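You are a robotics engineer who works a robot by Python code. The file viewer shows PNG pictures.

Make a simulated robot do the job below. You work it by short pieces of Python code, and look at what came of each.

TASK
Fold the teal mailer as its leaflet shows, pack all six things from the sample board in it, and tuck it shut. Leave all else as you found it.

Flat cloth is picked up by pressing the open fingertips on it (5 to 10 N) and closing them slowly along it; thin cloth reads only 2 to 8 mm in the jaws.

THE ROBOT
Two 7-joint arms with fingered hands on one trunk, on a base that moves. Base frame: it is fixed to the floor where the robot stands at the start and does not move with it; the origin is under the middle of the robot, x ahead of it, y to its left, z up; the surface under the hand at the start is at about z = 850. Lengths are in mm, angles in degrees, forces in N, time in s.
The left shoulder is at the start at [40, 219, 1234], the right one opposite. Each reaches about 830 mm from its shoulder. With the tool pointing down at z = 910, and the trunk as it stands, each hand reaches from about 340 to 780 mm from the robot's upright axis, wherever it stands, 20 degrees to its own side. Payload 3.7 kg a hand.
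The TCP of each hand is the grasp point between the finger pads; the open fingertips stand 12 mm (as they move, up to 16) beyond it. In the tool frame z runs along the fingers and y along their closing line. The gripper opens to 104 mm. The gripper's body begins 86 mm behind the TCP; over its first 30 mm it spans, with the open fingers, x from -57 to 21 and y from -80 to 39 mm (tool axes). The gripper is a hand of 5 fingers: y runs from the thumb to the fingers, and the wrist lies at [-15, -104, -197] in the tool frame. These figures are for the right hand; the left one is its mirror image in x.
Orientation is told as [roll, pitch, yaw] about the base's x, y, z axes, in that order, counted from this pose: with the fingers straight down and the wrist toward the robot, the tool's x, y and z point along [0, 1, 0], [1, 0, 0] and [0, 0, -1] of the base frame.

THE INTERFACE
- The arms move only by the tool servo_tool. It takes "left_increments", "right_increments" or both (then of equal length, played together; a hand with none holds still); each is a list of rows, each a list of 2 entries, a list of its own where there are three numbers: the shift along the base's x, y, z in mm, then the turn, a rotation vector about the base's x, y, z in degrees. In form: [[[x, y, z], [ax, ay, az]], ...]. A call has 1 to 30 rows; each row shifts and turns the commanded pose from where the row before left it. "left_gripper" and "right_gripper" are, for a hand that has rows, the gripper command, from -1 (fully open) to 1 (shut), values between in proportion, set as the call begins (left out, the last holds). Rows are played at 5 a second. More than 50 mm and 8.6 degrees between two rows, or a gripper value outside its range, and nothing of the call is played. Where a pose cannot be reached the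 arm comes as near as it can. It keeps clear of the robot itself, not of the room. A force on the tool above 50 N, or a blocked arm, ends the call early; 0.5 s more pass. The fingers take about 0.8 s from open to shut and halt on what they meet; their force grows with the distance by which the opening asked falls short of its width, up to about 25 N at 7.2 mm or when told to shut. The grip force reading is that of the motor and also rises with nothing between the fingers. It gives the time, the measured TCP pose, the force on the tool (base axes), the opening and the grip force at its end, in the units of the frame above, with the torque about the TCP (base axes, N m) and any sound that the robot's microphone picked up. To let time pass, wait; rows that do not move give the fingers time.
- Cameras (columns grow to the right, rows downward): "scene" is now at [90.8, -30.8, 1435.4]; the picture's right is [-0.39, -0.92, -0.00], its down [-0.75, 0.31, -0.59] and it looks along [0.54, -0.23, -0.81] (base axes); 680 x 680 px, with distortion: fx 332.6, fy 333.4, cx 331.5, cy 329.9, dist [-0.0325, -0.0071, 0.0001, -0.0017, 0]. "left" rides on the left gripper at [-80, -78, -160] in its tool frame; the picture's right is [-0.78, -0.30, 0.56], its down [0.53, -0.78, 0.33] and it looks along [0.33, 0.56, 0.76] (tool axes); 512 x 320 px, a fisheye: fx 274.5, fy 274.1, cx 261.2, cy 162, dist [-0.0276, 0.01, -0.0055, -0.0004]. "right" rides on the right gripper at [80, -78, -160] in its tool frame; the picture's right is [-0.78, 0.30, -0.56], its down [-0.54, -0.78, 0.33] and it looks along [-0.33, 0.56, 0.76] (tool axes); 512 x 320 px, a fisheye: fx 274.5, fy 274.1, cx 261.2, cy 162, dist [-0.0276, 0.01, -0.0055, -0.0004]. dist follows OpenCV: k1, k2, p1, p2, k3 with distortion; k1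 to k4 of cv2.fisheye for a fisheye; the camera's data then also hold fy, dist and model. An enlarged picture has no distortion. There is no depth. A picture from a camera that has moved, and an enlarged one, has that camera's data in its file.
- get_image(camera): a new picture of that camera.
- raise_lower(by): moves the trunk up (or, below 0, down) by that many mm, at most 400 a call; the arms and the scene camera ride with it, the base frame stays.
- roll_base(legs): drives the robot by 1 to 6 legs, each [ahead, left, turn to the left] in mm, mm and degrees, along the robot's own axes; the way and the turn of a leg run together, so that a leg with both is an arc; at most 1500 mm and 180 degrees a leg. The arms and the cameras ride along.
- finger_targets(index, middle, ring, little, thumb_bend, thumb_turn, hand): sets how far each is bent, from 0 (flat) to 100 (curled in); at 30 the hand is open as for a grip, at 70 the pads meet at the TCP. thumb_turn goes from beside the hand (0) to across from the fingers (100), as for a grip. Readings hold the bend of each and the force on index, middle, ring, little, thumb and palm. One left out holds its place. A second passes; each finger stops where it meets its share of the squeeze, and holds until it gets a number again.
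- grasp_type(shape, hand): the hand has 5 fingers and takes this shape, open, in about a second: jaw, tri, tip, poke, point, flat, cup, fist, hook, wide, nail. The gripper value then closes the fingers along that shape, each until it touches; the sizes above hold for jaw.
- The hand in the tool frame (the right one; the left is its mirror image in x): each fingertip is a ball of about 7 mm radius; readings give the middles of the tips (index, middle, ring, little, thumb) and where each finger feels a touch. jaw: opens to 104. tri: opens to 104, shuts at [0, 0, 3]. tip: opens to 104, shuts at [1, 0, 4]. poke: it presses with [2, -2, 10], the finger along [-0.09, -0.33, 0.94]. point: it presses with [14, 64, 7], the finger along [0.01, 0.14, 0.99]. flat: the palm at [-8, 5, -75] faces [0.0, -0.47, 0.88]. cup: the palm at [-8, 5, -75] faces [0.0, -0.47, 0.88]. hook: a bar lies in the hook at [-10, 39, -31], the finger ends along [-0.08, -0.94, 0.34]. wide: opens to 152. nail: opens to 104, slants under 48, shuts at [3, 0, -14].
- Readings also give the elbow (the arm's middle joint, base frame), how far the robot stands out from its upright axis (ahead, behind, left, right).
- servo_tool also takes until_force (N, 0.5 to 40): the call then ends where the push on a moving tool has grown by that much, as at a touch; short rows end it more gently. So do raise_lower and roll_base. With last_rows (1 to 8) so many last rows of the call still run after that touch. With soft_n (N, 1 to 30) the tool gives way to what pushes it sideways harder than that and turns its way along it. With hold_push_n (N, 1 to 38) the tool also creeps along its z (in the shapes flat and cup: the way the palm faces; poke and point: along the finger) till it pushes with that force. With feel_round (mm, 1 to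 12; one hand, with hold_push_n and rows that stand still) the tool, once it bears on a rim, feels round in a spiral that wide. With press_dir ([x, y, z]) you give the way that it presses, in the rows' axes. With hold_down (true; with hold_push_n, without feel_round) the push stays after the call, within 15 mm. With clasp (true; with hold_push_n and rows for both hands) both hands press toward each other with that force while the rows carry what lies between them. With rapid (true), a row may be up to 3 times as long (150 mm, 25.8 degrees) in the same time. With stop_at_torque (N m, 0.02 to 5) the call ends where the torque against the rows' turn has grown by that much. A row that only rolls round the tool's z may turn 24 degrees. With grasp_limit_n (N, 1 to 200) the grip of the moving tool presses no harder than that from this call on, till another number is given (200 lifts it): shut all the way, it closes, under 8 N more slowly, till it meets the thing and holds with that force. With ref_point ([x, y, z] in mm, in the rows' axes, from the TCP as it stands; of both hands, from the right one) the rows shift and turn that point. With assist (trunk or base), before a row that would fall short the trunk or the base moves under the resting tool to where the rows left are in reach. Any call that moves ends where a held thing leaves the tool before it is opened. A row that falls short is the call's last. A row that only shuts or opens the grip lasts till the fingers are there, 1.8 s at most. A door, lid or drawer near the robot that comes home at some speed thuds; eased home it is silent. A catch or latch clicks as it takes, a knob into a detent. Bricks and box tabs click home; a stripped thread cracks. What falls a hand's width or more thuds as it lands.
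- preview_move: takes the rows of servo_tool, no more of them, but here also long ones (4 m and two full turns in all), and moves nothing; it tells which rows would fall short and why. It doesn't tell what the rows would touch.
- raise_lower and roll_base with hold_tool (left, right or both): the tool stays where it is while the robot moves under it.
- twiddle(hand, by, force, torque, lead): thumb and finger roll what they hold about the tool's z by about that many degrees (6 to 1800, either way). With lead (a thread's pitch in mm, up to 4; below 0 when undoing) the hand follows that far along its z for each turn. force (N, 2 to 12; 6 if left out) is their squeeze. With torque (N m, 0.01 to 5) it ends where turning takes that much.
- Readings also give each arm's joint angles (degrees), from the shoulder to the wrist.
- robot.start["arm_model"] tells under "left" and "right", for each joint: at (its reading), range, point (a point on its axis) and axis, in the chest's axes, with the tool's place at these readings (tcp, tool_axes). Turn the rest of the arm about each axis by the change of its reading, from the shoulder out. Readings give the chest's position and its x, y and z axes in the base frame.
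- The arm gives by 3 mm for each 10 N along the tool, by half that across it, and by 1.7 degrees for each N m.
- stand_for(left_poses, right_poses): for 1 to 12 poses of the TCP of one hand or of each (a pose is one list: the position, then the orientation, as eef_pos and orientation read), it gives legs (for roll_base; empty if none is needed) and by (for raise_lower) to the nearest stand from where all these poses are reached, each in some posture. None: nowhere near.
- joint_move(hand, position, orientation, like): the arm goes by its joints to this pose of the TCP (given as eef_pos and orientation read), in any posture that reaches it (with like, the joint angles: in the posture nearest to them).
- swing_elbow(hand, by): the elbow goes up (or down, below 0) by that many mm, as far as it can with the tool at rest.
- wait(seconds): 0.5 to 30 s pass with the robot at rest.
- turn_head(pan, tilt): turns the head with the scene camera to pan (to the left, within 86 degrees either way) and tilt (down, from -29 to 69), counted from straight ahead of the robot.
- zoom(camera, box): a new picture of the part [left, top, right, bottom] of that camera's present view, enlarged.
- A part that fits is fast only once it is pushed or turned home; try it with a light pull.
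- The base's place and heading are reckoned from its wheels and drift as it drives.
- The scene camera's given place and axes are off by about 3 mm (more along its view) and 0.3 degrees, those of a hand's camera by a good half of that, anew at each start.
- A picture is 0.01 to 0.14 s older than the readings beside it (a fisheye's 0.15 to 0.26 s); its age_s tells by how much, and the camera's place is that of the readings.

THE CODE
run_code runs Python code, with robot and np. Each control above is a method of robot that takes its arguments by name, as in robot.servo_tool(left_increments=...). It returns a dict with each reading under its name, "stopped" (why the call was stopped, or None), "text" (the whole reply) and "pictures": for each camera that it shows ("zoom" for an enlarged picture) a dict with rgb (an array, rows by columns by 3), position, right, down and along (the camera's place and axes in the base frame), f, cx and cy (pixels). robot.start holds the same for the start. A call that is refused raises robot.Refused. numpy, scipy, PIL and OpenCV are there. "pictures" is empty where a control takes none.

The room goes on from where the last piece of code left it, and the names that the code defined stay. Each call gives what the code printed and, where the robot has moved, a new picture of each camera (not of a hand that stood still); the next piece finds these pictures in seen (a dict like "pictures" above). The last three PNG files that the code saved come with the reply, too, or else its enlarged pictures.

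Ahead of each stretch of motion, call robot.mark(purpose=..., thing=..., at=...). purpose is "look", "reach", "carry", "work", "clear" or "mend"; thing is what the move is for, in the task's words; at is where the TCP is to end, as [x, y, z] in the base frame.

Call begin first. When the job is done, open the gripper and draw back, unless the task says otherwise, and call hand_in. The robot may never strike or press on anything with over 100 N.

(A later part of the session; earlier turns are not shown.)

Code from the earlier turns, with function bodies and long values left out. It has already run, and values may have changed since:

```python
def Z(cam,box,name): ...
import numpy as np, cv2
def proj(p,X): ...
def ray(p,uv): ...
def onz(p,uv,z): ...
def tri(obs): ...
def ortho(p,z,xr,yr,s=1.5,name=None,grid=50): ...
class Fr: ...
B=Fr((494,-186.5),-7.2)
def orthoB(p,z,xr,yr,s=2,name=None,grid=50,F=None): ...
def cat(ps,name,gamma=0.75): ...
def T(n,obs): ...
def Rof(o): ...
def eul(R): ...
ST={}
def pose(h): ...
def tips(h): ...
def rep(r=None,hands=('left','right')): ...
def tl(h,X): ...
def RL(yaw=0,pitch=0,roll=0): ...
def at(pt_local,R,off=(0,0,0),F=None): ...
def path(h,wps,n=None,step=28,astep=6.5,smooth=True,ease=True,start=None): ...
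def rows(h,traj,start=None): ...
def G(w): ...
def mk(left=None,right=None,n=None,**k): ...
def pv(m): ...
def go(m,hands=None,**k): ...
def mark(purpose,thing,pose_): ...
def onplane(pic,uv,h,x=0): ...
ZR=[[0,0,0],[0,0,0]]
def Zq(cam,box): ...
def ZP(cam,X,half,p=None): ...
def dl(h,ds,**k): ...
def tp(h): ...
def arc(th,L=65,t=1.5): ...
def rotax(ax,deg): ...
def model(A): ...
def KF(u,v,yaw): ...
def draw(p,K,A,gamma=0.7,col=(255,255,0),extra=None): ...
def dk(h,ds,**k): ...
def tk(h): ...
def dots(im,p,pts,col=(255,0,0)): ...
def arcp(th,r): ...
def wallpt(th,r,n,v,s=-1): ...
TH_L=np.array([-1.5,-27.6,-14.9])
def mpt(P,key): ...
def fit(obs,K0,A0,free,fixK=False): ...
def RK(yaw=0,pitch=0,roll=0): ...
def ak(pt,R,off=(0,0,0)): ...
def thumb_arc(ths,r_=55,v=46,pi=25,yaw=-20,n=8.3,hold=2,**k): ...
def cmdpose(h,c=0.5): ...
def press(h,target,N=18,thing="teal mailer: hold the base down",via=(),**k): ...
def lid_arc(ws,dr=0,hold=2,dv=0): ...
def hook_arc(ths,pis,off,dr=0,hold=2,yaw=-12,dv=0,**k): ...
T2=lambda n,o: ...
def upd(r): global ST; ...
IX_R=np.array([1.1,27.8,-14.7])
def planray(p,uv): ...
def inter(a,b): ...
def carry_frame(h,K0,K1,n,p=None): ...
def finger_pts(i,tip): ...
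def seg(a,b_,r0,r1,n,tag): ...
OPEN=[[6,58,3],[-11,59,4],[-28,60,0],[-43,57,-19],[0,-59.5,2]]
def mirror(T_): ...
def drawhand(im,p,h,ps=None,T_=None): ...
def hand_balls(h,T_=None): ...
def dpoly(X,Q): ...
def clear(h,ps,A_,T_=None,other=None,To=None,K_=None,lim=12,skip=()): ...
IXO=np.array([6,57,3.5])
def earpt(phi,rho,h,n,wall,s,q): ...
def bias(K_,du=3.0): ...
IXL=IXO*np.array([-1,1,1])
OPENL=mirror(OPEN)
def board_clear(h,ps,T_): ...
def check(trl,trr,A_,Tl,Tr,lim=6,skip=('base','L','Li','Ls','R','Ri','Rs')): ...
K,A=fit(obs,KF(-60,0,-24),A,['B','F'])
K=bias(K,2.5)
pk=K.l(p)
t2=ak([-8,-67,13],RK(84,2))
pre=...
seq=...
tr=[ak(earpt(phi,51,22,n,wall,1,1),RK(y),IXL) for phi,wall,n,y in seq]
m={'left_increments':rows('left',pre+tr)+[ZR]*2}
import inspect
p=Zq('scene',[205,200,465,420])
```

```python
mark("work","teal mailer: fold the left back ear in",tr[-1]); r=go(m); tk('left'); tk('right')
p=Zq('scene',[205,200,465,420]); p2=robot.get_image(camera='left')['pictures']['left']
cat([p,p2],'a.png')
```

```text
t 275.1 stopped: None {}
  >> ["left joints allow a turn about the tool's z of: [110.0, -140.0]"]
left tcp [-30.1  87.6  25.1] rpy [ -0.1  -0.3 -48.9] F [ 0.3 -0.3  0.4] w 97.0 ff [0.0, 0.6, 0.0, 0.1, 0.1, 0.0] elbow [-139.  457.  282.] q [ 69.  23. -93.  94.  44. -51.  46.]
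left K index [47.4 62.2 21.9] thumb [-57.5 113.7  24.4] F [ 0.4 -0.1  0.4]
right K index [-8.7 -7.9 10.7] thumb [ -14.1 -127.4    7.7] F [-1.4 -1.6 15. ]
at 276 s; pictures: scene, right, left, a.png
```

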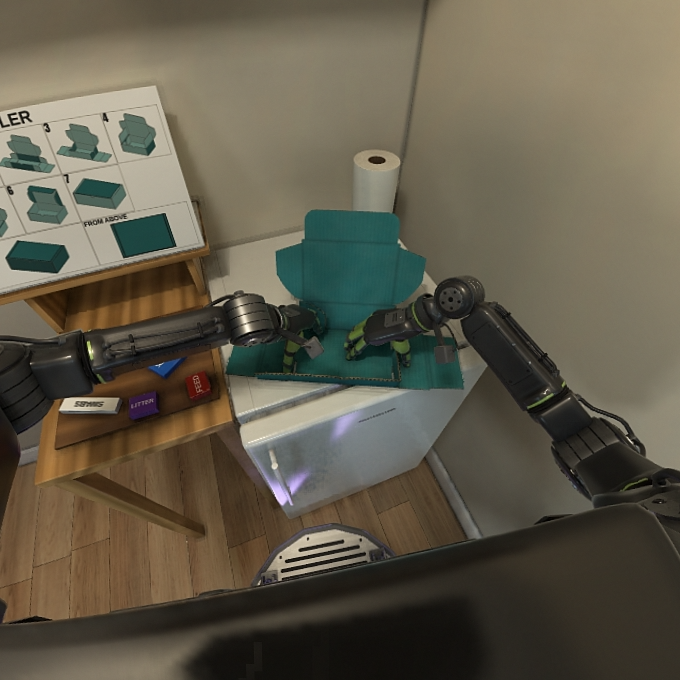

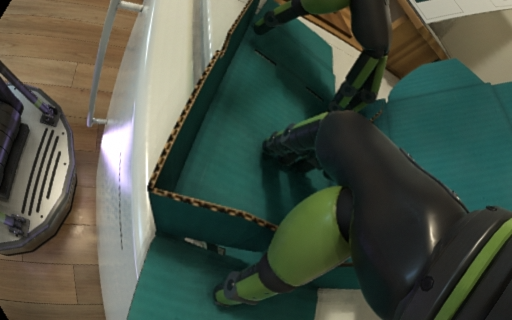

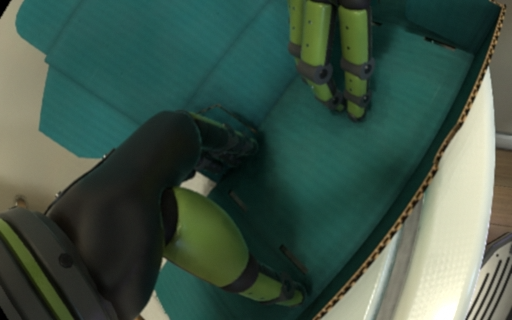

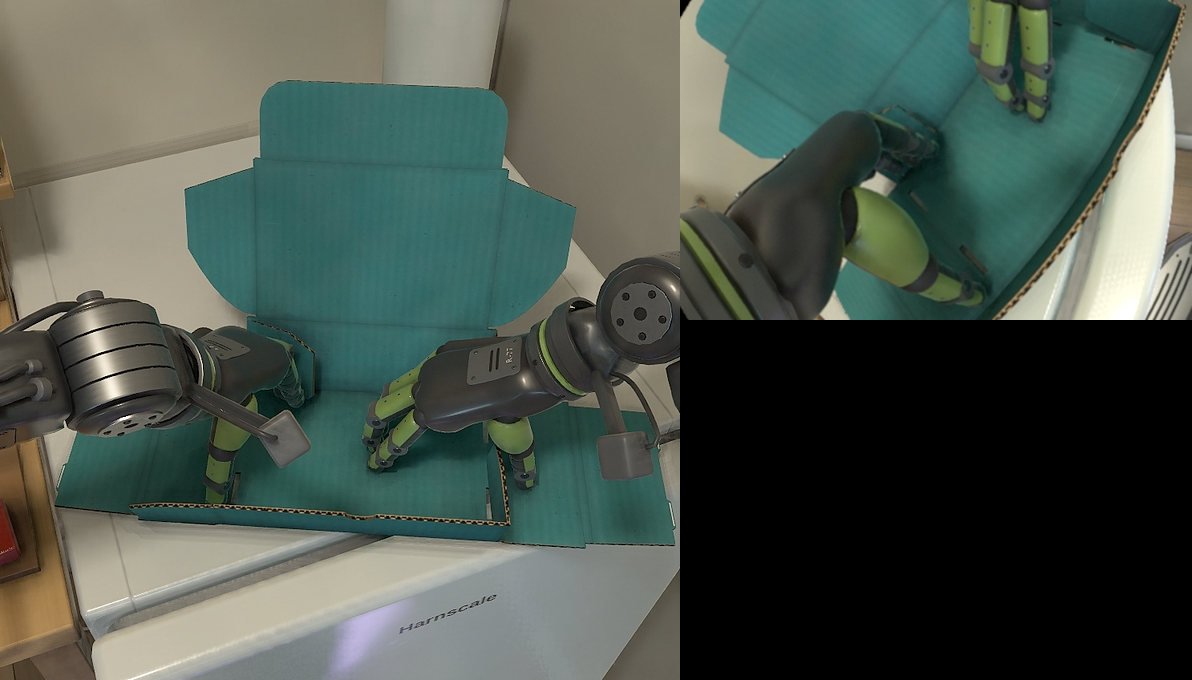

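```python
obs=[(p,(253,158),('lid',2)),(p,(510,168),('lid',1)),(p,(185,188),('DL',4)),(p,(576,208),('DR',4)),(p,(189,249),('DL',3)),(p,(569,266),('DR',3))]
K1,A1=fit(obs,K,dict(A,B=62),['B','lid'],fixK=False)
A2=dict(A1,BL=150)
im=draw(p,K1,A2); 
pz=Zq('scene',[270,290,350,370]); pz2=Zq('left',[170,80,290,200])
cat([im,pz,pz2],'a.png')
```

```text
K [-71.5   7.3 -24.8] {'B': 58.2, 'lid': 8.3} res [1.5 0.7 1.2 1.4 1.2 0.9]
at 279 s; pictures: a.png
```

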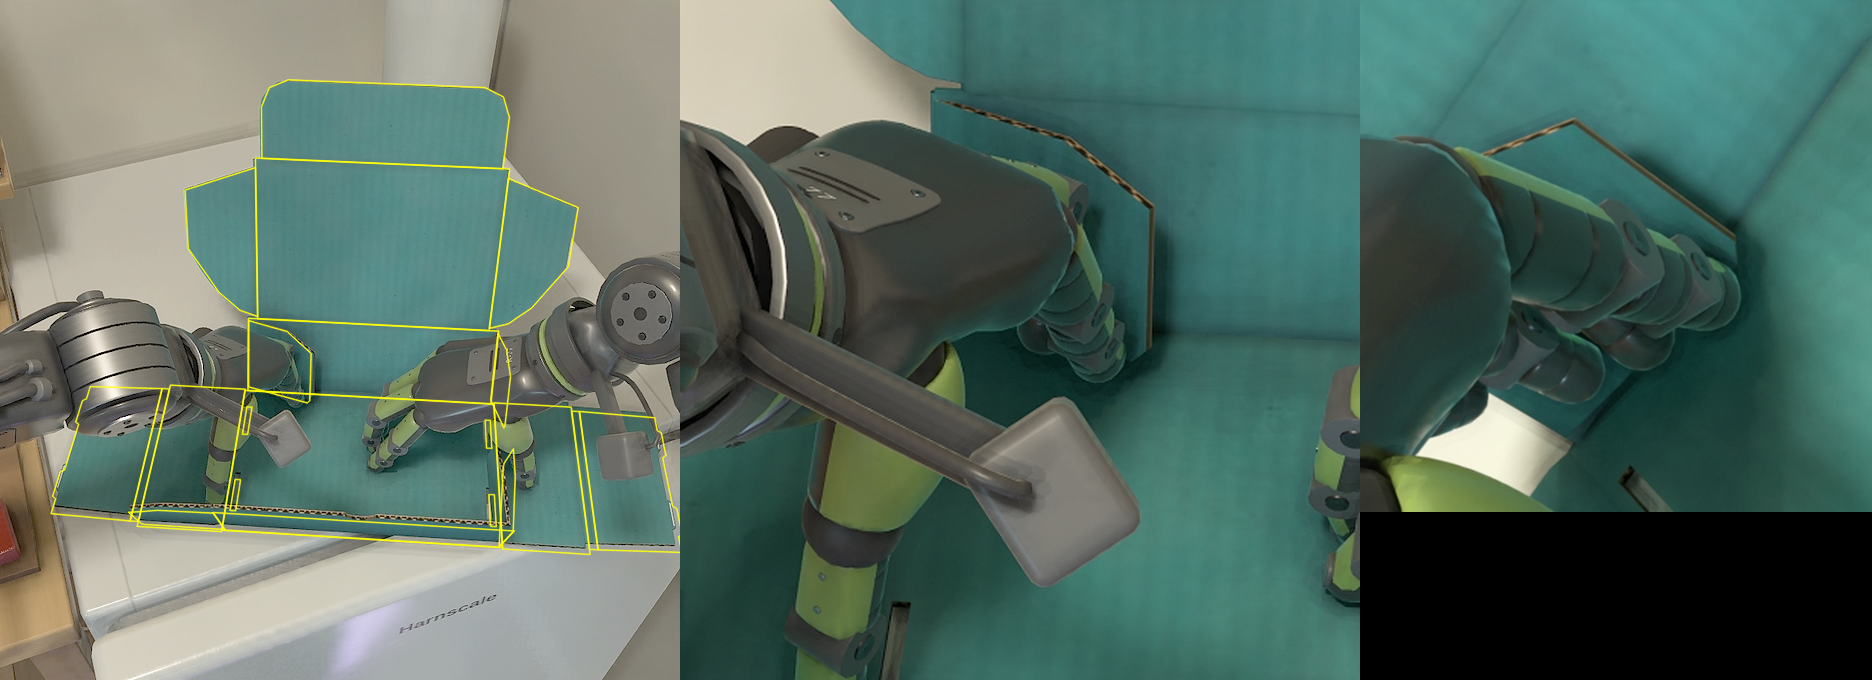

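```python
Ks=bias(K,-3)
obs2=obs+[(pz,(1151-680,205),('BL',3)),(pz,(1070-680,137),('BL',4)),(pz,(932-680,90),('B',2))]
K1,A1=fit(obs2,Ks,dict(A,B=62,BL=150),['B','lid','BL'],fixK=True)
obs3=[(pz2,(1576-1360,121),('BL',3)),(pz2,(1736-1360,238),('BL',2))]
K1,A3=fit(obs3,K,dict(A1),['B','BL'],fixK=True)
T('ear corner',[(pz,(1151-680,205)),(pz2,(1576-1360,121))])
X,e=tri([(pz,(1151-680,205)),(pz2,(1576-1360,121))]); print(K.l(X))
for b in (55,60,65):
  for e in (150,160,165): print(b,e,np.round(model(dict(B=b,BL=e))['BL'][3],1),np.round(earpt(e,48,22,8.5,b,1,1),1))
print(np.round(K.l(tips('left')),1))
```

```text
K [-67.7   5.5 -24.7] {'B': 62.9, 'lid': 5.8, 'BL': 154.9} res [1.  0.4 1.7 2.8 2.4 0.7 0.4 0.8 0.3]
K [-64.9   4.3 -24.7] {'B': 52.0, 'BL': 148.0} res [1.4 1.3]
ear corner [ 1.1 26.2 72.2] [2.6 2.6]
[50.81218454 47.53928836 72.24213121]
55 150 [69.2 48.6 59.6] [44.8 67.2 22. ]
55 160 [77.6 43.9 53.8] [53.3 62.3 22. ]
55 165 [82.  42.2 50.7] [57.9 60.3 22. ]
60 150 [64.3 48.6 59.4] [44.3 67.2 22. ]
60 160 [73.1 43.9 54.3] [52.4 62.3 22. ]
60 165 [77.7 42.2 51.7] [56.7 60.3 22. ]
65 150 [59.3 48.6 58.8] [43.7 67.2 22. ]
65 160 [68.6 43.9 54.5] [51.3 62.3 22. ]
65 165 [73.4 42.2 52.3] [55.5 60.3 22. ]
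[[ 47.4  62.2  21.9]
 [ 54.7  75.3  21.4]
 [ 63.3  90.9  25.3]
 [ 65.1 105.6  44.2]
 [-57.5 113.7  24.4]]
at 279 s; pictures: none, as the robot has not moved
```

```python
def solve_ear(h,phi,wall,s,q,yaw,rho,hh,A_,T_,off,key,gap=0.0):
    Ae=dict(A_); Ae[key]=phi; Ae['B' if s>0 else 'F']=wall
    P,r_,tag=hand_balls(h,T_); Q=model(Ae)[key]
    for n in np.arange(45,0,-0.5):
        ps=ak(earpt(phi,rho,hh,n,wall,s,q),RK(yaw),off); X=K.l(P@ps[1].T+ps[0]); d=dpoly(X,Q)-r_-1.3
        if d.min()<=gap: break
    return ps,n,tag[int(np.argmin(d))],Ae
A.update(B=62,lid=4,BL=155)
y0=-24.2
cur=K.l(tips('left'))[0]; print(cur)
push=[ak([53,60,22],RK(y0+2),IXL),ak([58,58.5,22],RK(y0+3),IXL)]
back=[]
for phi,yaw in((145,-28),(125,-38),(105,-45),(85,-45)):
    ps,n,tg,Ae=solve_ear('left',phi,57,1,1,yaw,46,23,A,OPENL,IXL,'BL',gap=1.0); back.append(ps); print(phi,n,tg,np.round(K.l(ps[0]+ps[1]@IXL)),clear('left',ps,Ae,OPENL,lim=6,skip=('base',)))
for phi,wall in((0,72),(15,78),(30,82),(60,84),(90,84),(120,80),(145,76),(164,72)):
    ps,n,tg,Ae=solve_ear('left',phi,wall,-1,1,-45,44,24,dict(A,BL=88),OPENL,IXL,'FL'); print(phi,n,tg,np.round(K.l(ps[0]+ps[1]@IXL)),clear('left',ps,Ae,OPENL,lim=8,skip=('base',)),board_clear('left',ps,OPENL))
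```

```text
[47.36675135 62.24782355 21.91002229]
145 10.0 index3 [41. 73. 23.] {'BL': ('index3', 1)}
125 8.5 index3 [32. 85. 23.] {'BL': ('index3', 1)}
105 7.0 index3 [28. 99. 23.] {'BL': ('index3', 1)}
85 8.5 index3 [ 29. 117.  23.] {'BL': ('index3', 1)}
0 36.5 ring2 [-114.  148.   24.] {'FL': ('ring2', 0)} ('thumb3', 62)
15 23.0 ring3 [-85. 153.  24.] {'FL': ('ring3', 0)} ('thumb3', 33)
30 14.0 middle3 [-62. 150.  24.] {'FL': ('middle3', 0)} ('thumb3', 14)
60 9.0 index3 [-37. 134.  24.] {'FL': ('index3', 0)} ('thumb3', 18)
90 9.0 index3 [-27. 113.  24.] {'FL': ('index3', 0)} ('thumb3', 41)
120 8.5 index3 [-30.  90.  24.] {'FL': ('index3', 0)} ('thumb3', 63)
145 8.0 index3 [-42.  73.  24.] {'FL': ('index3', 0)} ('thumb3', 79)
164 8.0 index3 [-55.  64.  24.] {'FL': ('index3', 0)} ('thumb3', 88)
at 279 s; pictures: none, as the robot has not moved
```

```python
mark("work","teal mailer: fold the left back ear in",push[-1])
r=go({'left_increments':rows('left',push)+[ZR]}); tk('left')
pz=Zq('scene',[205,200,465,420])
wp=[ak([42,72,23],RK(-28),IXL),ak([30,86,24],RK(-38),IXL),ak([24,103,27],RK(-45),IXL),ak([14,126,34],RK(-45),IXL),ak([-15,172,42],RK(-45),IXL),ak([-65,196,42],RK(-45),IXL),ak([-112,190,32],RK(-45),IXL),ak([-124,150,24],RK(-45),IXL)]
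trj=path('left',wp,step=24)
check(trj,None,dict(A,B=55,BL=88),OPENL,OPEN)
m={'left_increments':rows('left',trj)}; pv(m)
cat([pz],'a.png')
```

```text
t 281.1 stopped: None {}
  >> ["left joints allow a turn about the tool's z of: [100.0, -120.0]"]
left tcp [-21.9  77.4  26. ] rpy [  0.2   0.3 -45.8] F [-1.3  0.5  0.8] w 97.0 ff [0.0, 0.1, 1.4, 0.1, 0.0, 0.1] elbow [-136.  446.  274.] q [ 69.  20. -93.  91.  43. -53.  49.]
left K index [60.6 59.2 22.2] thumb [-46.9 104.9  25.9] F [-1.4 -0.   0.8]
0 L [ 1. 94. 26.] {'BL': ('ring1', -5)}
1 L [ -5. 104.  26.] {'BL': ('ring1', -9)}
2 L [ -9. 112.  27.] {'BL': ('ring2', -9)}
3 L [-10. 121.  27.] {'BL': ('ring3', -6)}
4 L [-11. 133.  28.] {'BL': ('middle2', -9)}
5 L [-13. 150.  31.] {'BL': ('index3', -8)}
18 rows: every row is in reach
left fingertips at the last pose, as now bent (base frame): [[403.0, 18.0, 875.0], [421.0, 19.0, 874.0], [437.0, 23.0, 878.0], [450.0, 30.0, 897.0], [383.0, 132.0, 877.0]]
at 283 s; pictures: scene, left, a.png
```

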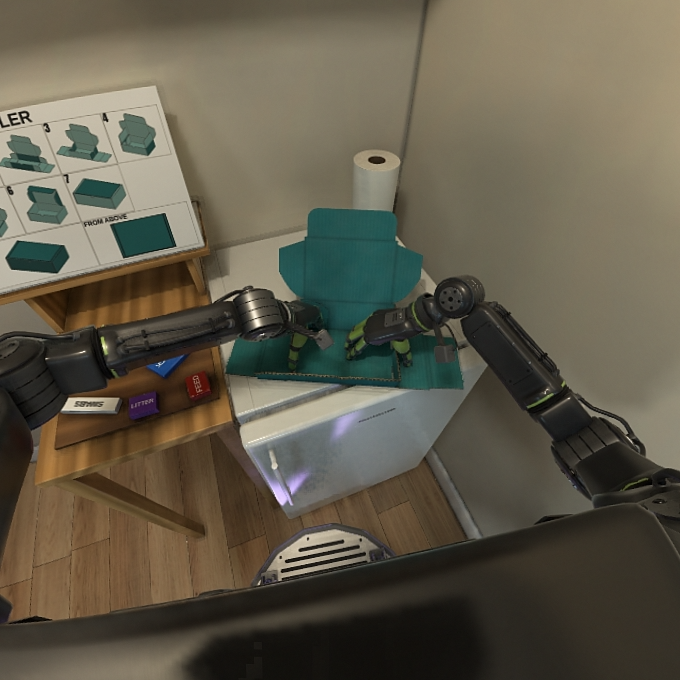

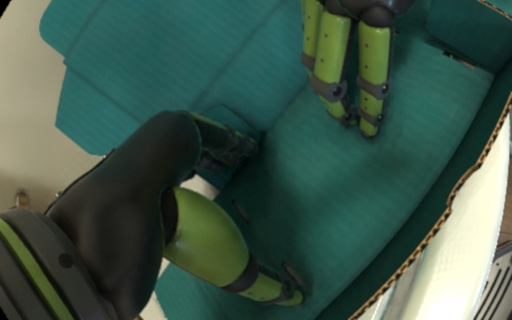

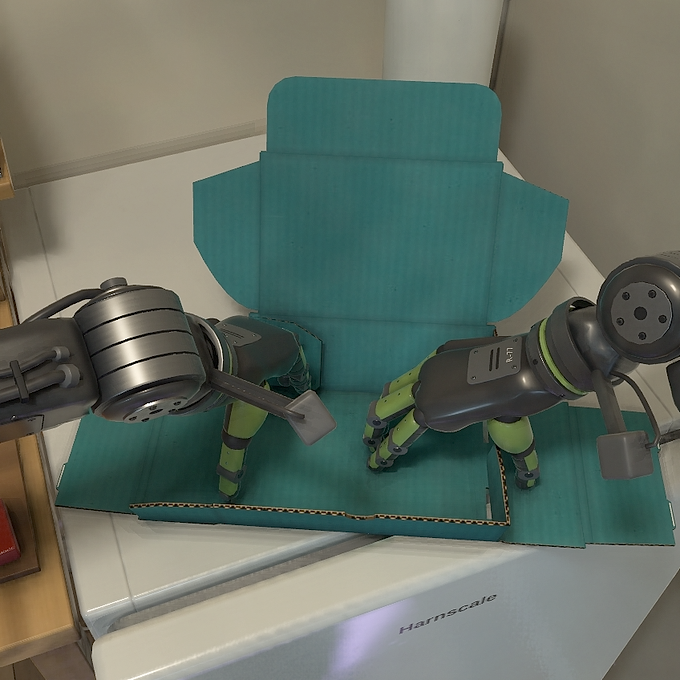

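```python
mark("reach","teal mailer: left front ear",trj[-1]); r=go(m); tk('left')
p=Zq('scene',[205,200,465,420]); A.update(B=53,lid=2,BL=86)
cat([draw(p,bias(K,-3),A),robot.get_image(camera='left')['pictures']['left']],'a.png')
```

```text
t 287.5 stopped: None {}
  >> ["left joints allow a turn about the tool's z of: [200.0, -90.0]"]
left tcp [-128.9  247.3   29.2] rpy [  0.    0.2 -69.8] F [-0.1  0.3 -0.1] w 97.0 ff [0.0, 0.0, 0.0, 0.1, 0.0, 0.0] elbow [-211.  627.  311.] q [ 69.  56. -99. 122.  54. -39.  18.]
left K index [-122.5  149.8   25.5] thumb [-202.   235.3   29. ] F [-0.2  0.2 -0.1]
at 289 s; pictures: scene, left, a.png
```

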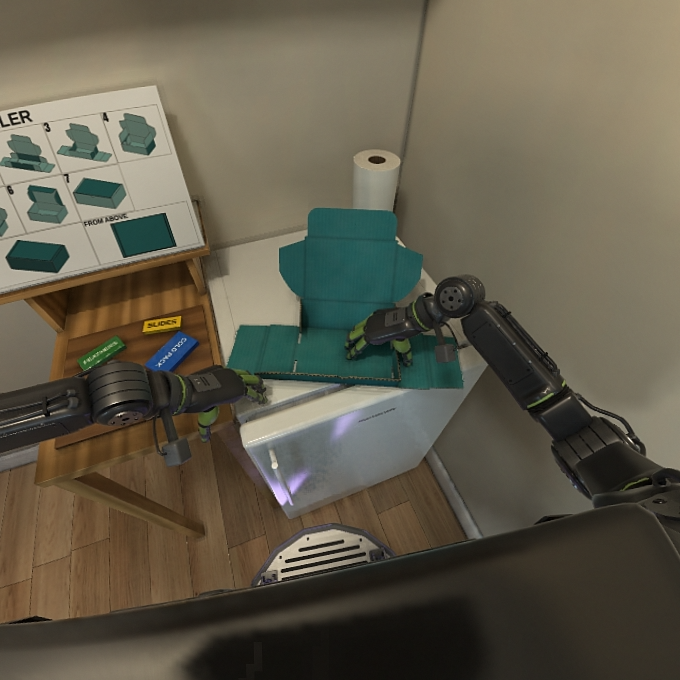

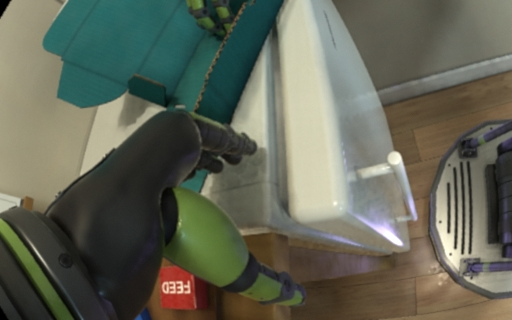

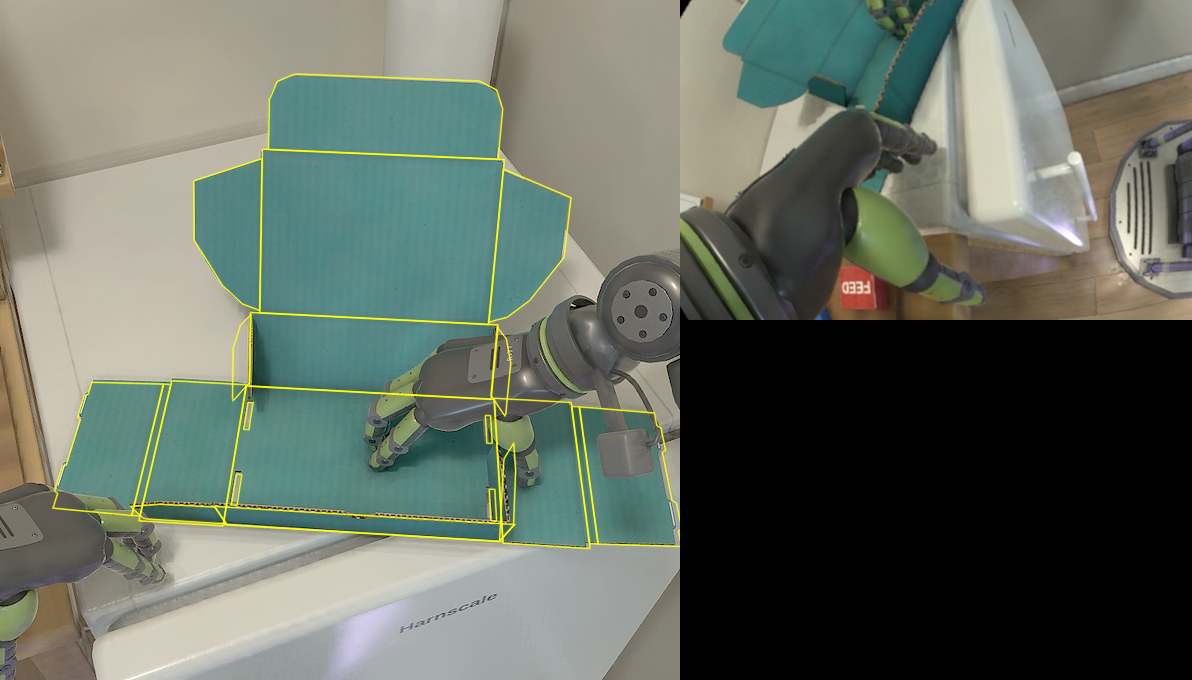

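```python
A.update(B=52,lid=1.5,BL=99,FR=93)
wp=[]
for phi,wall in((0,72),(15,78),(30,82),(60,84),(90,84),(120,80),(145,76),(160,73)):
    ps,n,tg,Ae=solve_ear('left',phi,wall,-1,1,-45,44,24,A,OPENL,IXL,'FL'); wp.append(ps)
trj=path('left',wp,step=15)
m={'left_increments':rows('left',trj)+[ZR]}; pv(m)
mark("work","teal mailer: fold the left front ear in",trj[-1]); r=go(m); tk('left'); tk('right')
p=Zq('scene',[205,200,465,420])
cat([draw(p,bias(K,-3),dict(A,FL=160)),robot.get_image(camera='left')['pictures']['left']],'a.png')
```

```text
17 rows: every row is in reach
left fingertips at the last pose, as now bent (base frame): [[420.0, -91.0, 873.0], [437.0, -89.0, 872.0], [454.0, -86.0, 876.0], [467.0, -79.0, 895.0], [400.0, 23.0, 875.0]]
t 294.7 stopped: None {}
  >> ["left joints allow a turn about the tool's z of: [180.0, -150.0]"]
left tcp [-97.8 141.7  25.6] rpy [  0.    0.1 -69.8] F [1.  0.9 0.3] w 97.3 ff [0.7, 0.1, 0.1, 0.0, 0.1, 0.0] elbow [-156.  530.  288.] q [ 69.  36. -96. 109.  53. -44.  25.]
left K index [-50.3  65.   22.5] thumb [-129.6  152.3   25.3] F [0.5 1.3 0.3]
right K index [-7.  -7.1 11.5] thumb [ -12.4 -125.3    9.4] F [ 0.2 -2.2 13.8]
at 296 s; pictures: scene, left, a.png
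```

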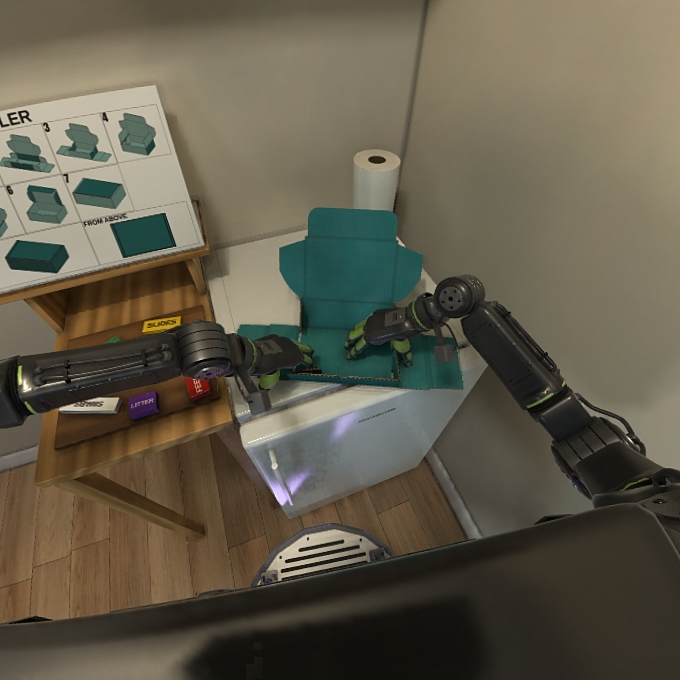

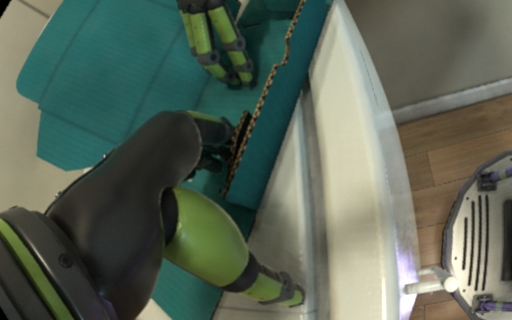

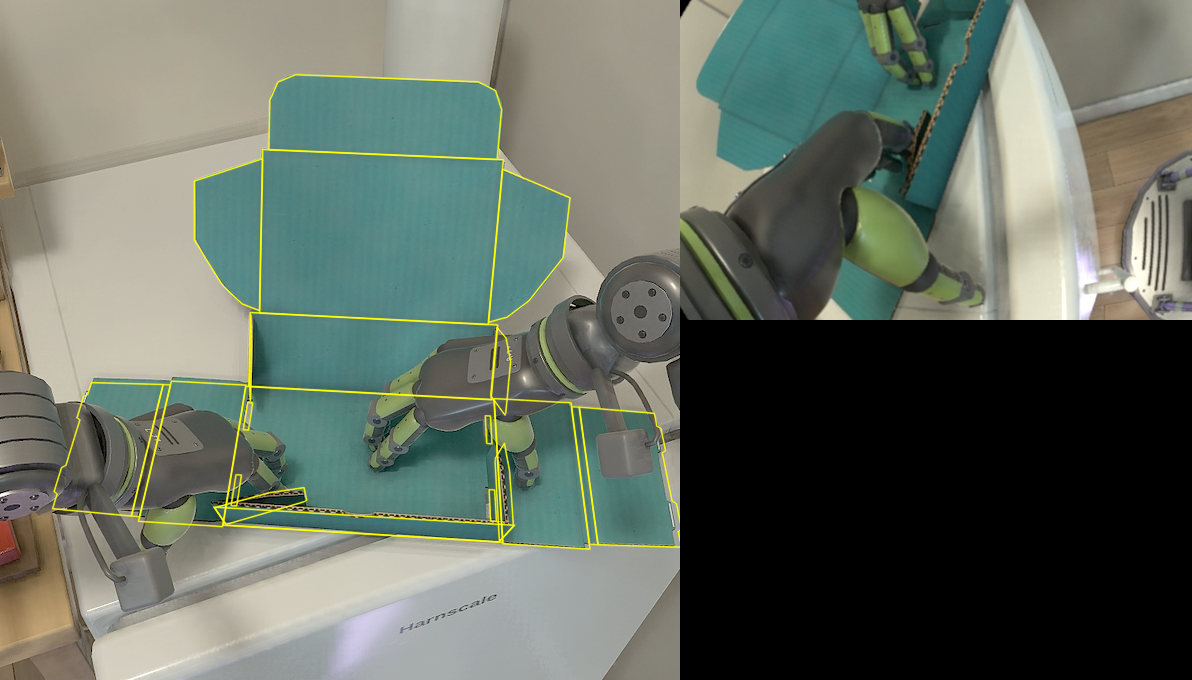

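```python
A.update(F=75,FL=95)
WIDE=[[6,83,-8],[-11,84,-7],[-28,85,-12],[-43,78,-30],[0,-83,-12]]; WIDEL=[[-a,b,c] for a,b,c in WIDE]
for roll,v,h in((-65,92,38),(-65,80,38),(-70,75,40),(-75,70,42)):
    ps=ak([0,v,h],RK(0,0,roll))
    print(roll,v,h,clear('left',ps,dict(A,F=91,B=91,lid=0),WIDEL,lim=15),board_clear('left',ps,WIDEL))
    print(np.round(K.l(np.array(WIDEL)@ps[1].T+ps[0])).tolist())
    r=robot.preview_move(left_increments=rows('left',[ak([-40,170,50],RK(-30,0,-30)),ak([20,150,50],RK(-15,0,roll)),ps])); print(r['text'][:200])
```

```text
-65 92 38 {'F': ('thumb3', 7), 'FL': ('thumb3', 7), 'B': ('index2', -2), 'BL': ('index3', -2), 'lid': ('index2', 11), 'DL': ('index2', 9), 'L': ('little3', 3), 'Ls': ('little1', 14), 'table': ('little3', 5)} ('wrist', 33)
[[83.0, 97.0, 47.0], [84.0, 103.0, 31.0], [85.0, 115.0, 18.0], [78.0, 137.0, 12.0], [-83.0, 103.0, 43.0]]
every row is in reach
left fingertips at the last pose, as now bent (base frame): [[518.0, -128.0, 891.0], [529.0, -126.0, 877.0], [534.0, -118.0, 863.0], [543.0, -96.0, 859.0], [426.0, -67.0, 888.0]]
-65 80 38 {'base': ('ring3', 12), 'F': ('thumb3', 5), 'FL': ('thumb3', 5), 'B': ('index2', -7), 'BL': ('index2', -8), 'lid': ('index2', 4), 'DL': ('index2', 5), 'L': ('little3', 3), 'table': ('little3', 5)} ('wrist', 33)
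[[83.0, 85.0, 47.0], [84.0, 91.0, 31.0], [85.0, 103.0, 18.0], [78.0, 125.0, 12.0], [-83.0, 91.0, 43.0]]
every row is in reach
left fingertips at the last pose, as now bent (base frame): [[510.0, -139.0, 892.0], [523.0, -136.0, 877.0], [528.0, -128.0, 863.0], [537.0, -106.0, 859.0], [420.0, -77.0, 888.0]
-70 75 40 {'base': ('little3', 7), 'F': ('thumb2', 3), 'FL': ('thumb2', 3), 'B': ('middle2', -7), 'BL': ('middle2', -7), 'lid': ('index2', 3), 'DL': ('index2', 5), 'L': ('little3', 1), 'Ls': ('palm', 12), 'Li': ('palm', 14), 'table': ('little3', 3)} ('wrist', 19)
[[83.0, 80.0, 48.0], [84.0, 85.0, 32.0], [85.0, 96.0, 18.0], [78.0, 118.0, 10.0], [-83.0, 86.0, 44.0]]
every row is in reach
left fingertips at the last pose, as now bent (base frame): [[507.0, -143.0, 895.0], [520.0, -142.0, 879.0], [524.0, -134.0, 864.0], [533.0, -113.0, 858.0], [417.0, -81.0, 890.0]
-75 70 42 {'base': ('little3', 2), 'F': ('thumb2', 0), 'FL': ('thumb2', 0), 'B': ('middle2', -8), 'BL': ('index2', -9), 'lid': ('index2', 2), 'DL': ('index2', 4), 'L': ('little3', -1), 'Ls': ('palm', 8), 'Li': ('palm', 11), 'table': ('little3', 1)} ('wrist', 4)
[[83.0, 76.0, 50.0], [84.0, 80.0, 33.0], [85.0, 89.0, 18.0], [78.0, 110.0, 8.0], [-83.0, 82.0, 45.0]]
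every row is in reach
left fingertips at the last pose, as now bent (base frame): [[504.0, -146.0, 897.0], [516.0, -147.0, 881.0], [520.0, -140.0, 865.0], [528.0, -120.0, 857.0], [414.0, -86.0, 892.0]
at 299 s; pictures: scene
```

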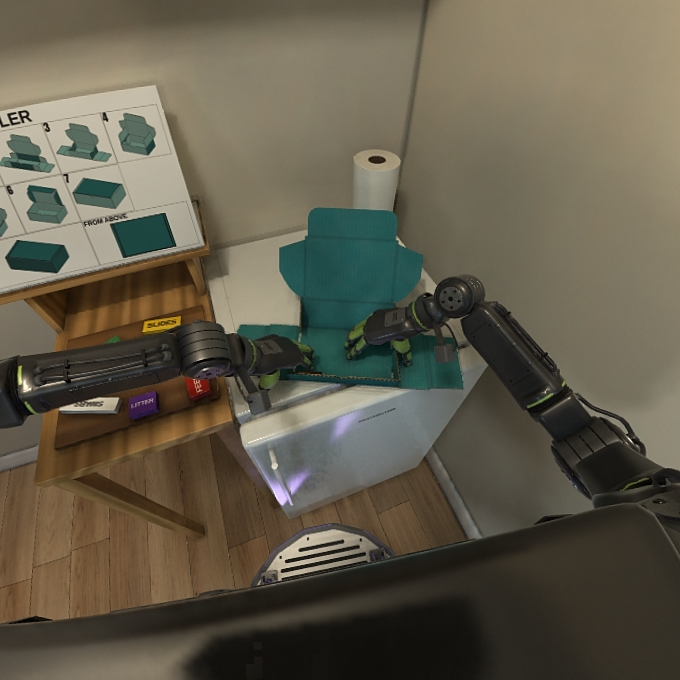

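```python
def touch_u(h,R,v,hh,A_,T_,off,key,u0=150,gap=0):
    P,r_,tag=hand_balls(h,T_); Q=model(A_)[key]
    for u in np.arange(u0,40,-0.5):
        ps=ak([u,v,hh],R,off); X=K.l(P@ps[1].T+ps[0]); d=dpoly(X,Q)-r_-1.3
        if d.min()<=gap: break
    i=int(np.argmin(d)); return ps,u,tag[i],np.round(X[i])
for yaw,roll,v,hh in((-25,-45,95,34),(-15,-45,95,34),(-15,-55,95,38),(-15,-55,90,38),(-20,-60,95,38),(-25,-60,98,36)):
    print('--',yaw,roll,v,hh)
    for b in (52,70,92):
        Ae=dict(A,B=b,lid=0); ps,u,tg,X=touch_u('left',RK(yaw,0,roll),v,hh,Ae,OPENL,IXL,'B')
        print(b,u,tg,X,clear('left',ps,Ae,OPENL,lim=8,skip=('B','base')),board_clear('left',ps,OPENL),np.round(K.l(ps[0]+ps[1]@np.array(OPENL[4]))))
```

```text
-- -25 -45 95 34
52 112.5 index2 [114. 108.  47.] {'BL': ('index2', 0), 'lid': ('index2', 5), 'DL': ('index2', -4)} ('wrist', 84) [  9. 149.  31.]
70 92.0 index2 [ 93. 108.  47.] {'BL': ('index2', 0), 'DL': ('index1', 4)} ('wrist', 80) [-11. 149.  31.]
92 74.5 index3 [76. 95. 34.] {'BL': ('index3', 0), 'DL': ('index1', 8)} ('palm', 75) [-29. 149.  31.]
-- -15 -45 95 34
52 114.5 index2 [114. 108.  47.] {'BL': ('index2', 0), 'lid': ('index2', 5), 'DL': ('index2', -3)} ('wrist', 84) [  3. 130.  31.]
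70 94.5 index2 [ 94. 108.  47.] {'BL': ('index2', 0), 'DL': ('index1', 4)} ('palm', 80) [-17. 130.  31.]
92 76.0 index2 [ 75. 108.  47.] {'BL': ('index2', 0), 'DL': ('index1', 6)} ('palm', 74) [-35. 130.  31.]
-- -15 -55 95 38
52 114.0 index2 [114. 110.  49.] {'BL': ('index2', 0), 'lid': ('index3', 4), 'DL': ('index2', -2), 'table': ('little3', 4)} ('wrist', 61) [  3. 130.  34.]
70 93.5 index2 [ 93. 110.  49.] {'BL': ('index2', 0), 'DL': ('index2', 7), 'table': ('little3', 4)} ('wrist', 58) [-18. 130.  34.]
92 75.5 index3 [ 76. 105.  45.] {'BL': ('index3', 0), 'table': ('little3', 4)} ('wrist', 55) [-36. 130.  34.]
-- -15 -55 90 38
52 116.5 index2 [115. 111.  53.] {'BL': ('index2', 1), 'lid': ('index2', 3), 'DL': ('index2', -5), 'table': ('little3', 4)} ('wrist', 61) [  5. 125.  34.]
70 95.5 index2 [ 94. 111.  53.] {'BL': ('index2', 0), 'DL': ('index2', 4), 'table': ('little3', 4)} ('wrist', 60) [-16. 125.  34.]
92 76.0 index2 [ 76. 105.  49.] {'BL': ('index2', 0), 'table': ('little3', 4)} ('wrist', 57) [-35. 125.  34.]
-- -20 -60 95 38
52 111.0 index2 [112. 111.  47.] {'BL': ('index3', 0), 'lid': ('index3', 4), 'DL': ('index2', 1), 'table': ('little3', 0)} ('wrist', 46) [  3. 139.  34.]
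70 91.5 index3 [ 93. 105.  44.] {'BL': ('index3', 0), 'table': ('little3', 0)} ('wrist', 45) [-17. 139.  34.]
92 74.5 index3 [76. 95. 38.] {'BL': ('index3', 0), 'L': ('ring3', 8), 'table': ('little3', 0)} ('wrist', 42) [-34. 139.  34.]
-- -25 -60 98 36
52 107.5 index3 [110. 108.  42.] {'BL': ('index3', 0), 'lid': ('index3', 7), 'DL': ('index2', 4), 'table': ('little3', -2)} ('wrist', 44) [  4. 151.  32.]
70 89.5 index3 [ 92. 108.  42.] {'BL': ('index3', 0), 'table': ('little3', -2)} ('wrist', 42) [-14. 151.  32.]
92 74.5 index3 [76. 98. 36.] {'BL': ('index3', 0), 'table': ('little3', -2)} ('wrist', 40) [-29. 151.  32.]
at 299 s; pictures: none, as the robot has not moved
```

```python
print(clear('right',pose('right'),dict(A,B=93,lid=0),OPEN,lim=25,skip=('base','R')))
Rw=RK(-20,0,-52)
wp=[ak([-40,74,24],RK(-45),IXL),ak([-28,92,24],RK(-45),IXL),ak([-22,116,27],RK(-43,0,-3),IXL),ak([0,142,34],RK(-35,0,-18),IXL),ak([60,146,38],RK(-25,0,-42),IXL),ak([112,132,37],Rw,IXL),ak([122,112,37],Rw,IXL),ak([119,98,37],Rw,IXL)]
trj=path('left',wp,step=24)
check(trj[4:],None,dict(A,B=52,FL=95),OPENL,OPEN,skip=('base',))
pull=path('left',[ak([95,95,37],Rw,IXL),ak([75,92,37],Rw,IXL)],start=trj[-1],step=12)
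m={'left_increments':rows('left',trj)}; pv(m); print(len(pull))
r=robot.preview_move(left_increments=rows('left',trj+pull)); print(r['text'][:100])
J40L=[[-6,27,8],[11,27,8],[27,28,4],[42,28,-12],[0,-27,7]]; TH40=np.array(J40L[4],float)
for yaw in (-60,-70,-80):
    ps=ak([45,258,8.5],RK(yaw,35),TH40); print(yaw,clear('left',ps,dict(A,B=74),J40L,lim=15),board_clear('left',ps,J40L))
    r=robot.preview_move(left_increments=rows('left',[trj[-1],ps])); print(r['text'][:100])
```

```text
{'FR': ('thumb1', 1), 'B': ('little2', 16), 'BR': ('thumb2', 9), 'lid': ('palm', 12), 'DR': ('palm', 18), 'table': ('thumb3', 2)}
12 L [ 68. 124.  34.] {'B': ('index2', 5), 'DL': ('index1', -1)}
17 rows: every row is in reach
left fingertips at the last pose, as now bent (base frame): [[578.0, -150.0, 887.0], [592.0, -149.0, 875.0], [602.0, -142.0, 863.0], [618.0, -124.0, 864.0], [513.0, -60.0, 884.0]]
6
every row is in reach
left fingertips at the last pose, as now bent (base frame): [[537.0, -132.0, 8
-60 {'Li': ('thumb3', 5), 'table': ('thumb3', 2)} ('thumb1', 17)
every row is in reach
left fingertips at the last pose, as now bent (base frame): [[595.0, -41.0, 90
-70 {'Li': ('thumb3', 5), 'table': ('thumb3', 2)} ('thumb1', 17)
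every row is in reach
left fingertips at the last pose, as now bent (base frame): [[584.0, -38.0, 90
-80 {'Li': ('thumb3', 5), 'table': ('thumb3', 2), 'SHELF': ('wrist', 9)} ('thumb1', 17)
left hand would fall short: row 2 (row 2: the arm is stretched; short by 43.0 mm and 26.0 degrees; t
at 303 s; pictures: scene
```

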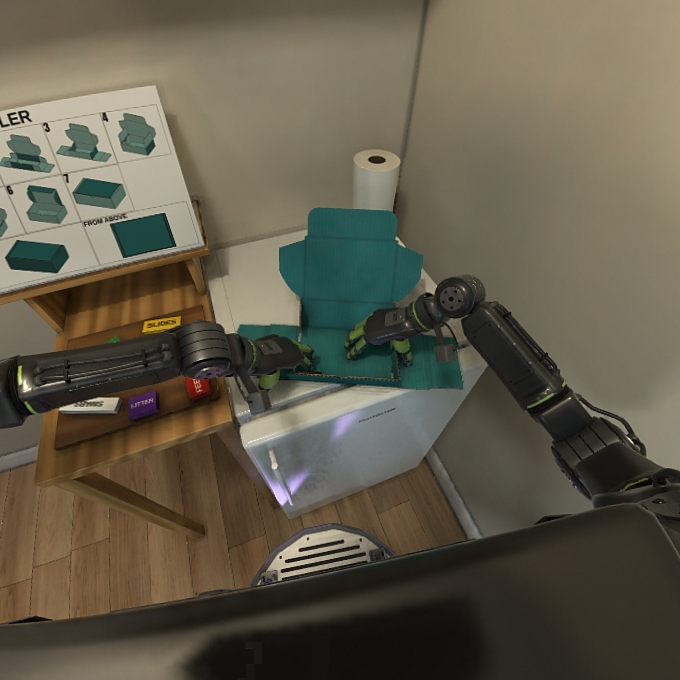

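```python
IX40=np.array(J40L[0],float)
def seqpv(h,seq):
    r=robot.preview_move(**{h+'_increments':rows(h,seq)}); print(r['text'].split('\nleft fingertips')[0].split('\nright fingertips')[0][:600])
for yw in (-90,-80):
    seq=[trj[-1],ak([45,258,8.5],RK(-65,35),TH40),ak([35,178,101],RK(yw+5,35)),ak([35,109,103],RK(yw,-30)),ak([-10,190,95],RK(yw+5,20),IX40),ak([-10,110,120],RK(yw,20),IX40),ak([-10,62,78],RK(yw,18),IX40),ak([-8,104,32],RK(yw,0))]
    seqpv('left',seq)
    print([np.round(B.l(s[0]+s[1]@np.array([15,-104,-197.]))).tolist() for s in seq])
print(np.round(B.l(np.array(ST['chest position']))))
```

```text
every row is in reach
[[90.0, 278.0, 144.0], [98.0, 400.0, 131.0], [122.0, 333.0, 203.0], [23.0, 75.0, 326.0], [90.0, 356.0, 243.0], [72.0, 275.0, 268.0], [50.0, 227.0, 232.0], [28.0, 190.0, 229.0]]
every row is in reach
[[90.0, 278.0, 144.0], [98.0, 400.0, 131.0], [90.0, 344.0, 203.0], [25.0, 77.0, 326.0], [59.0, 368.0, 243.0], [41.0, 290.0, 268.0], [20.0, 241.0, 232.0], [12.0, 199.0, 229.0]]
[-512.  201.  386.]
at 306 s; pictures: scene
```

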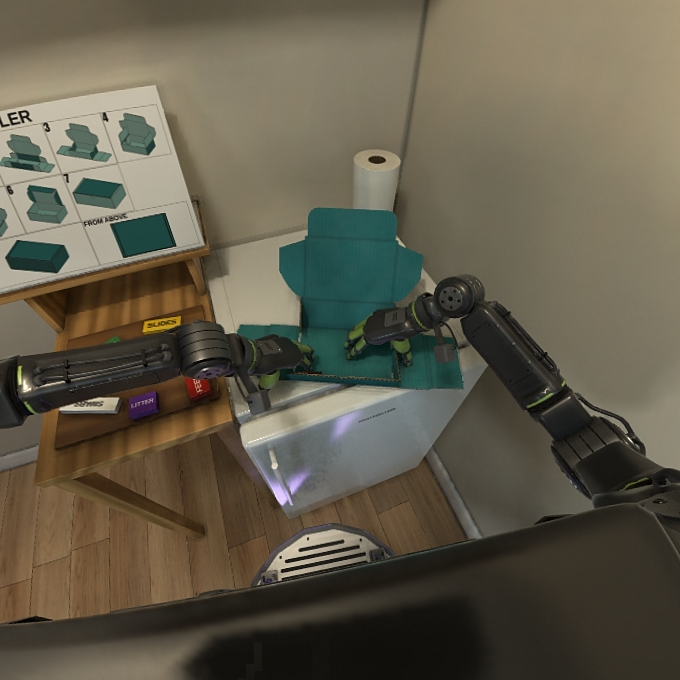

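```python
wp=[ak([-40,74,24],RK(-45),IXL),ak([-28,92,24],RK(-45),IXL),ak([-22,116,27],RK(-43,0,-3),IXL),ak([0,142,34],RK(-35,0,-18),IXL),ak([60,152,38],RK(-25,0,-44),IXL),ak([108,140,36],Rw,IXL),ak([124,118,35],Rw,IXL),ak([122,102,35],Rw,IXL)]
trj=path('left',wp,step=24)
check(trj[4:],None,dict(A,B=52,FL=95),OPENL,OPEN,skip=('base',))
m={'left_increments':rows('left',trj)}
mark("reach","teal mailer: back wall, to stand it upright",trj[-1]); r=go(m); tk('left'); tk('right')
p=Zq('scene',[205,200,465,420])
cat([draw(p,bias(K,-3),A),robot.get_image(camera='left')['pictures']['left']],'a.png')
```

```text
13 L [ 71. 128.  32.] {'DL': ('index1', 2)}
t 310.2 stopped: None {}
  >> ["left joints allow a turn about the tool's z of: [10.0, -90.0]"]
left tcp [50.4 89.8 32.1] rpy [-52.1   0.  -44.6] F [ 0.4 -0.5 -0.2] w 95.4 ff [0.0, 0.1, 0.0, 0.1, 0.0, 0.1] elbow [-155.  415.  239.] q [ 61.  14. -73.  36. 132. -54. -26.]
left K index [121.9 101.2  35.3] thumb [ 12.3 144.9  31.1] F [ 0.5 -0.3 -0.2]
right K index [-7.3 -6.7 11.3] thumb [ -12.6 -124.9    9.4] F [ 0.1 -1.  13.9]
at 312 s; pictures: scene, left, a.png
```

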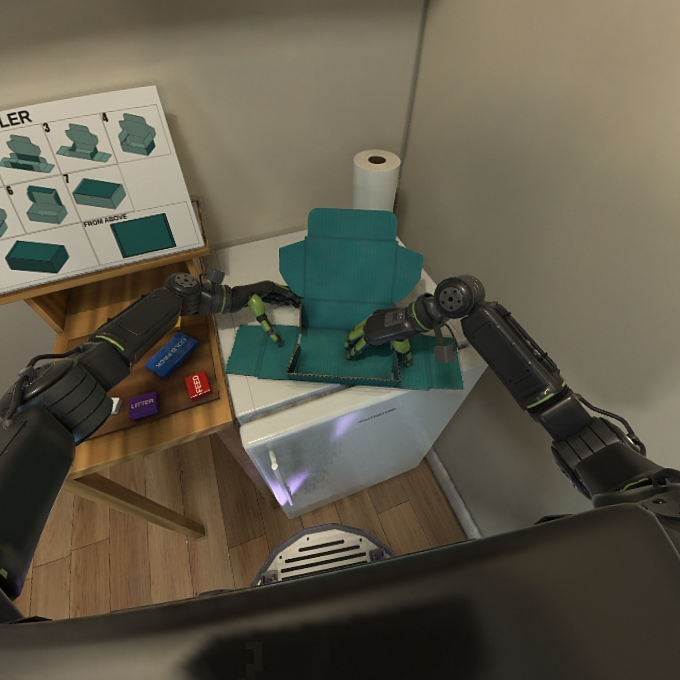

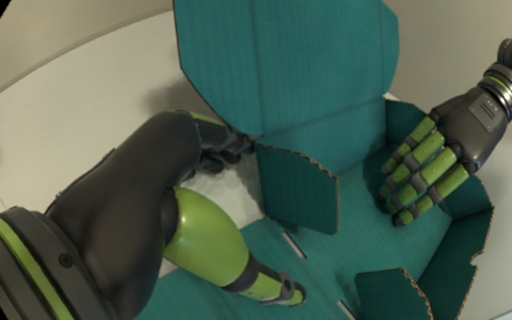

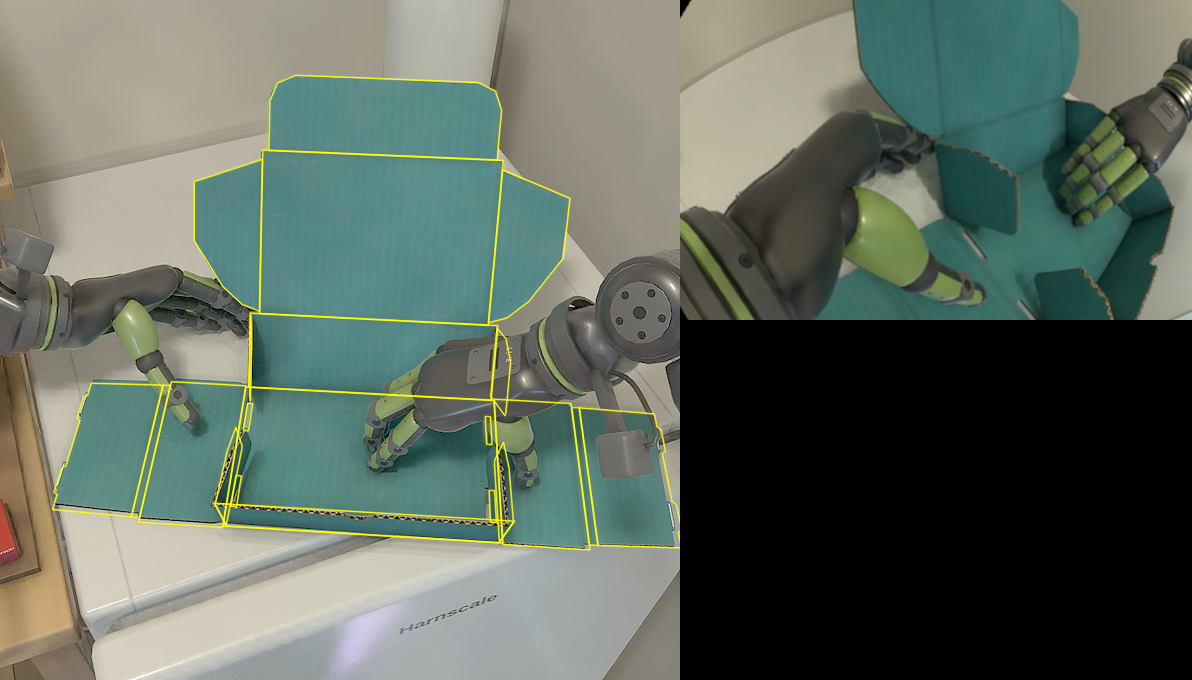

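```python
pull=path('left',[ak([112,96,35],Rw,IXL),ak([95,93,37],Rw,IXL),ak([76.5,92,37],Rw,IXL)],step=12)
mark("work","teal mailer: stand the back wall upright",pull[-1]); r=go({'left_increments':rows('left',pull)+[ZR]*2}); tk('left'); tk('right')
p=Zq('scene',[205,160,465,420]); pl=robot.get_image(camera='left')['pictures']['left']; pr=robot.get_image(camera='right')['pictures']['right']
cat([draw(p,bias(K,-3),dict(A,B=90,FL=102)),np.vstack([pl['rgb'],pr['rgb']])],'a.png')
```

```text
t 314.2 stopped: None {}
  >> ["left joints allow a turn about the tool's z of: [30.0, -110.0]"]
left tcp [  7.1 102.1  36.1] rpy [-52.3  -0.1 -44.4] F [ 3.2 -1.   1.3] w 95.3 ff [3.3, 0.0, 0.0, 0.0, 0.0, 0.1] elbow [-164.  476.  230.] q [ 57.  25. -75.  59. 128. -44. -17.]
left K index [74.1 94.  38.6] thumb [-31.  138.4  35.7] F [3.3 0.4 1.3]
right K index [-7.8 -6.7 11.4] thumb [ -12.8 -124.9    9.3] F [-2.2 -1.5 13.3]
at 316 s; pictures: scene, left, a.png
```

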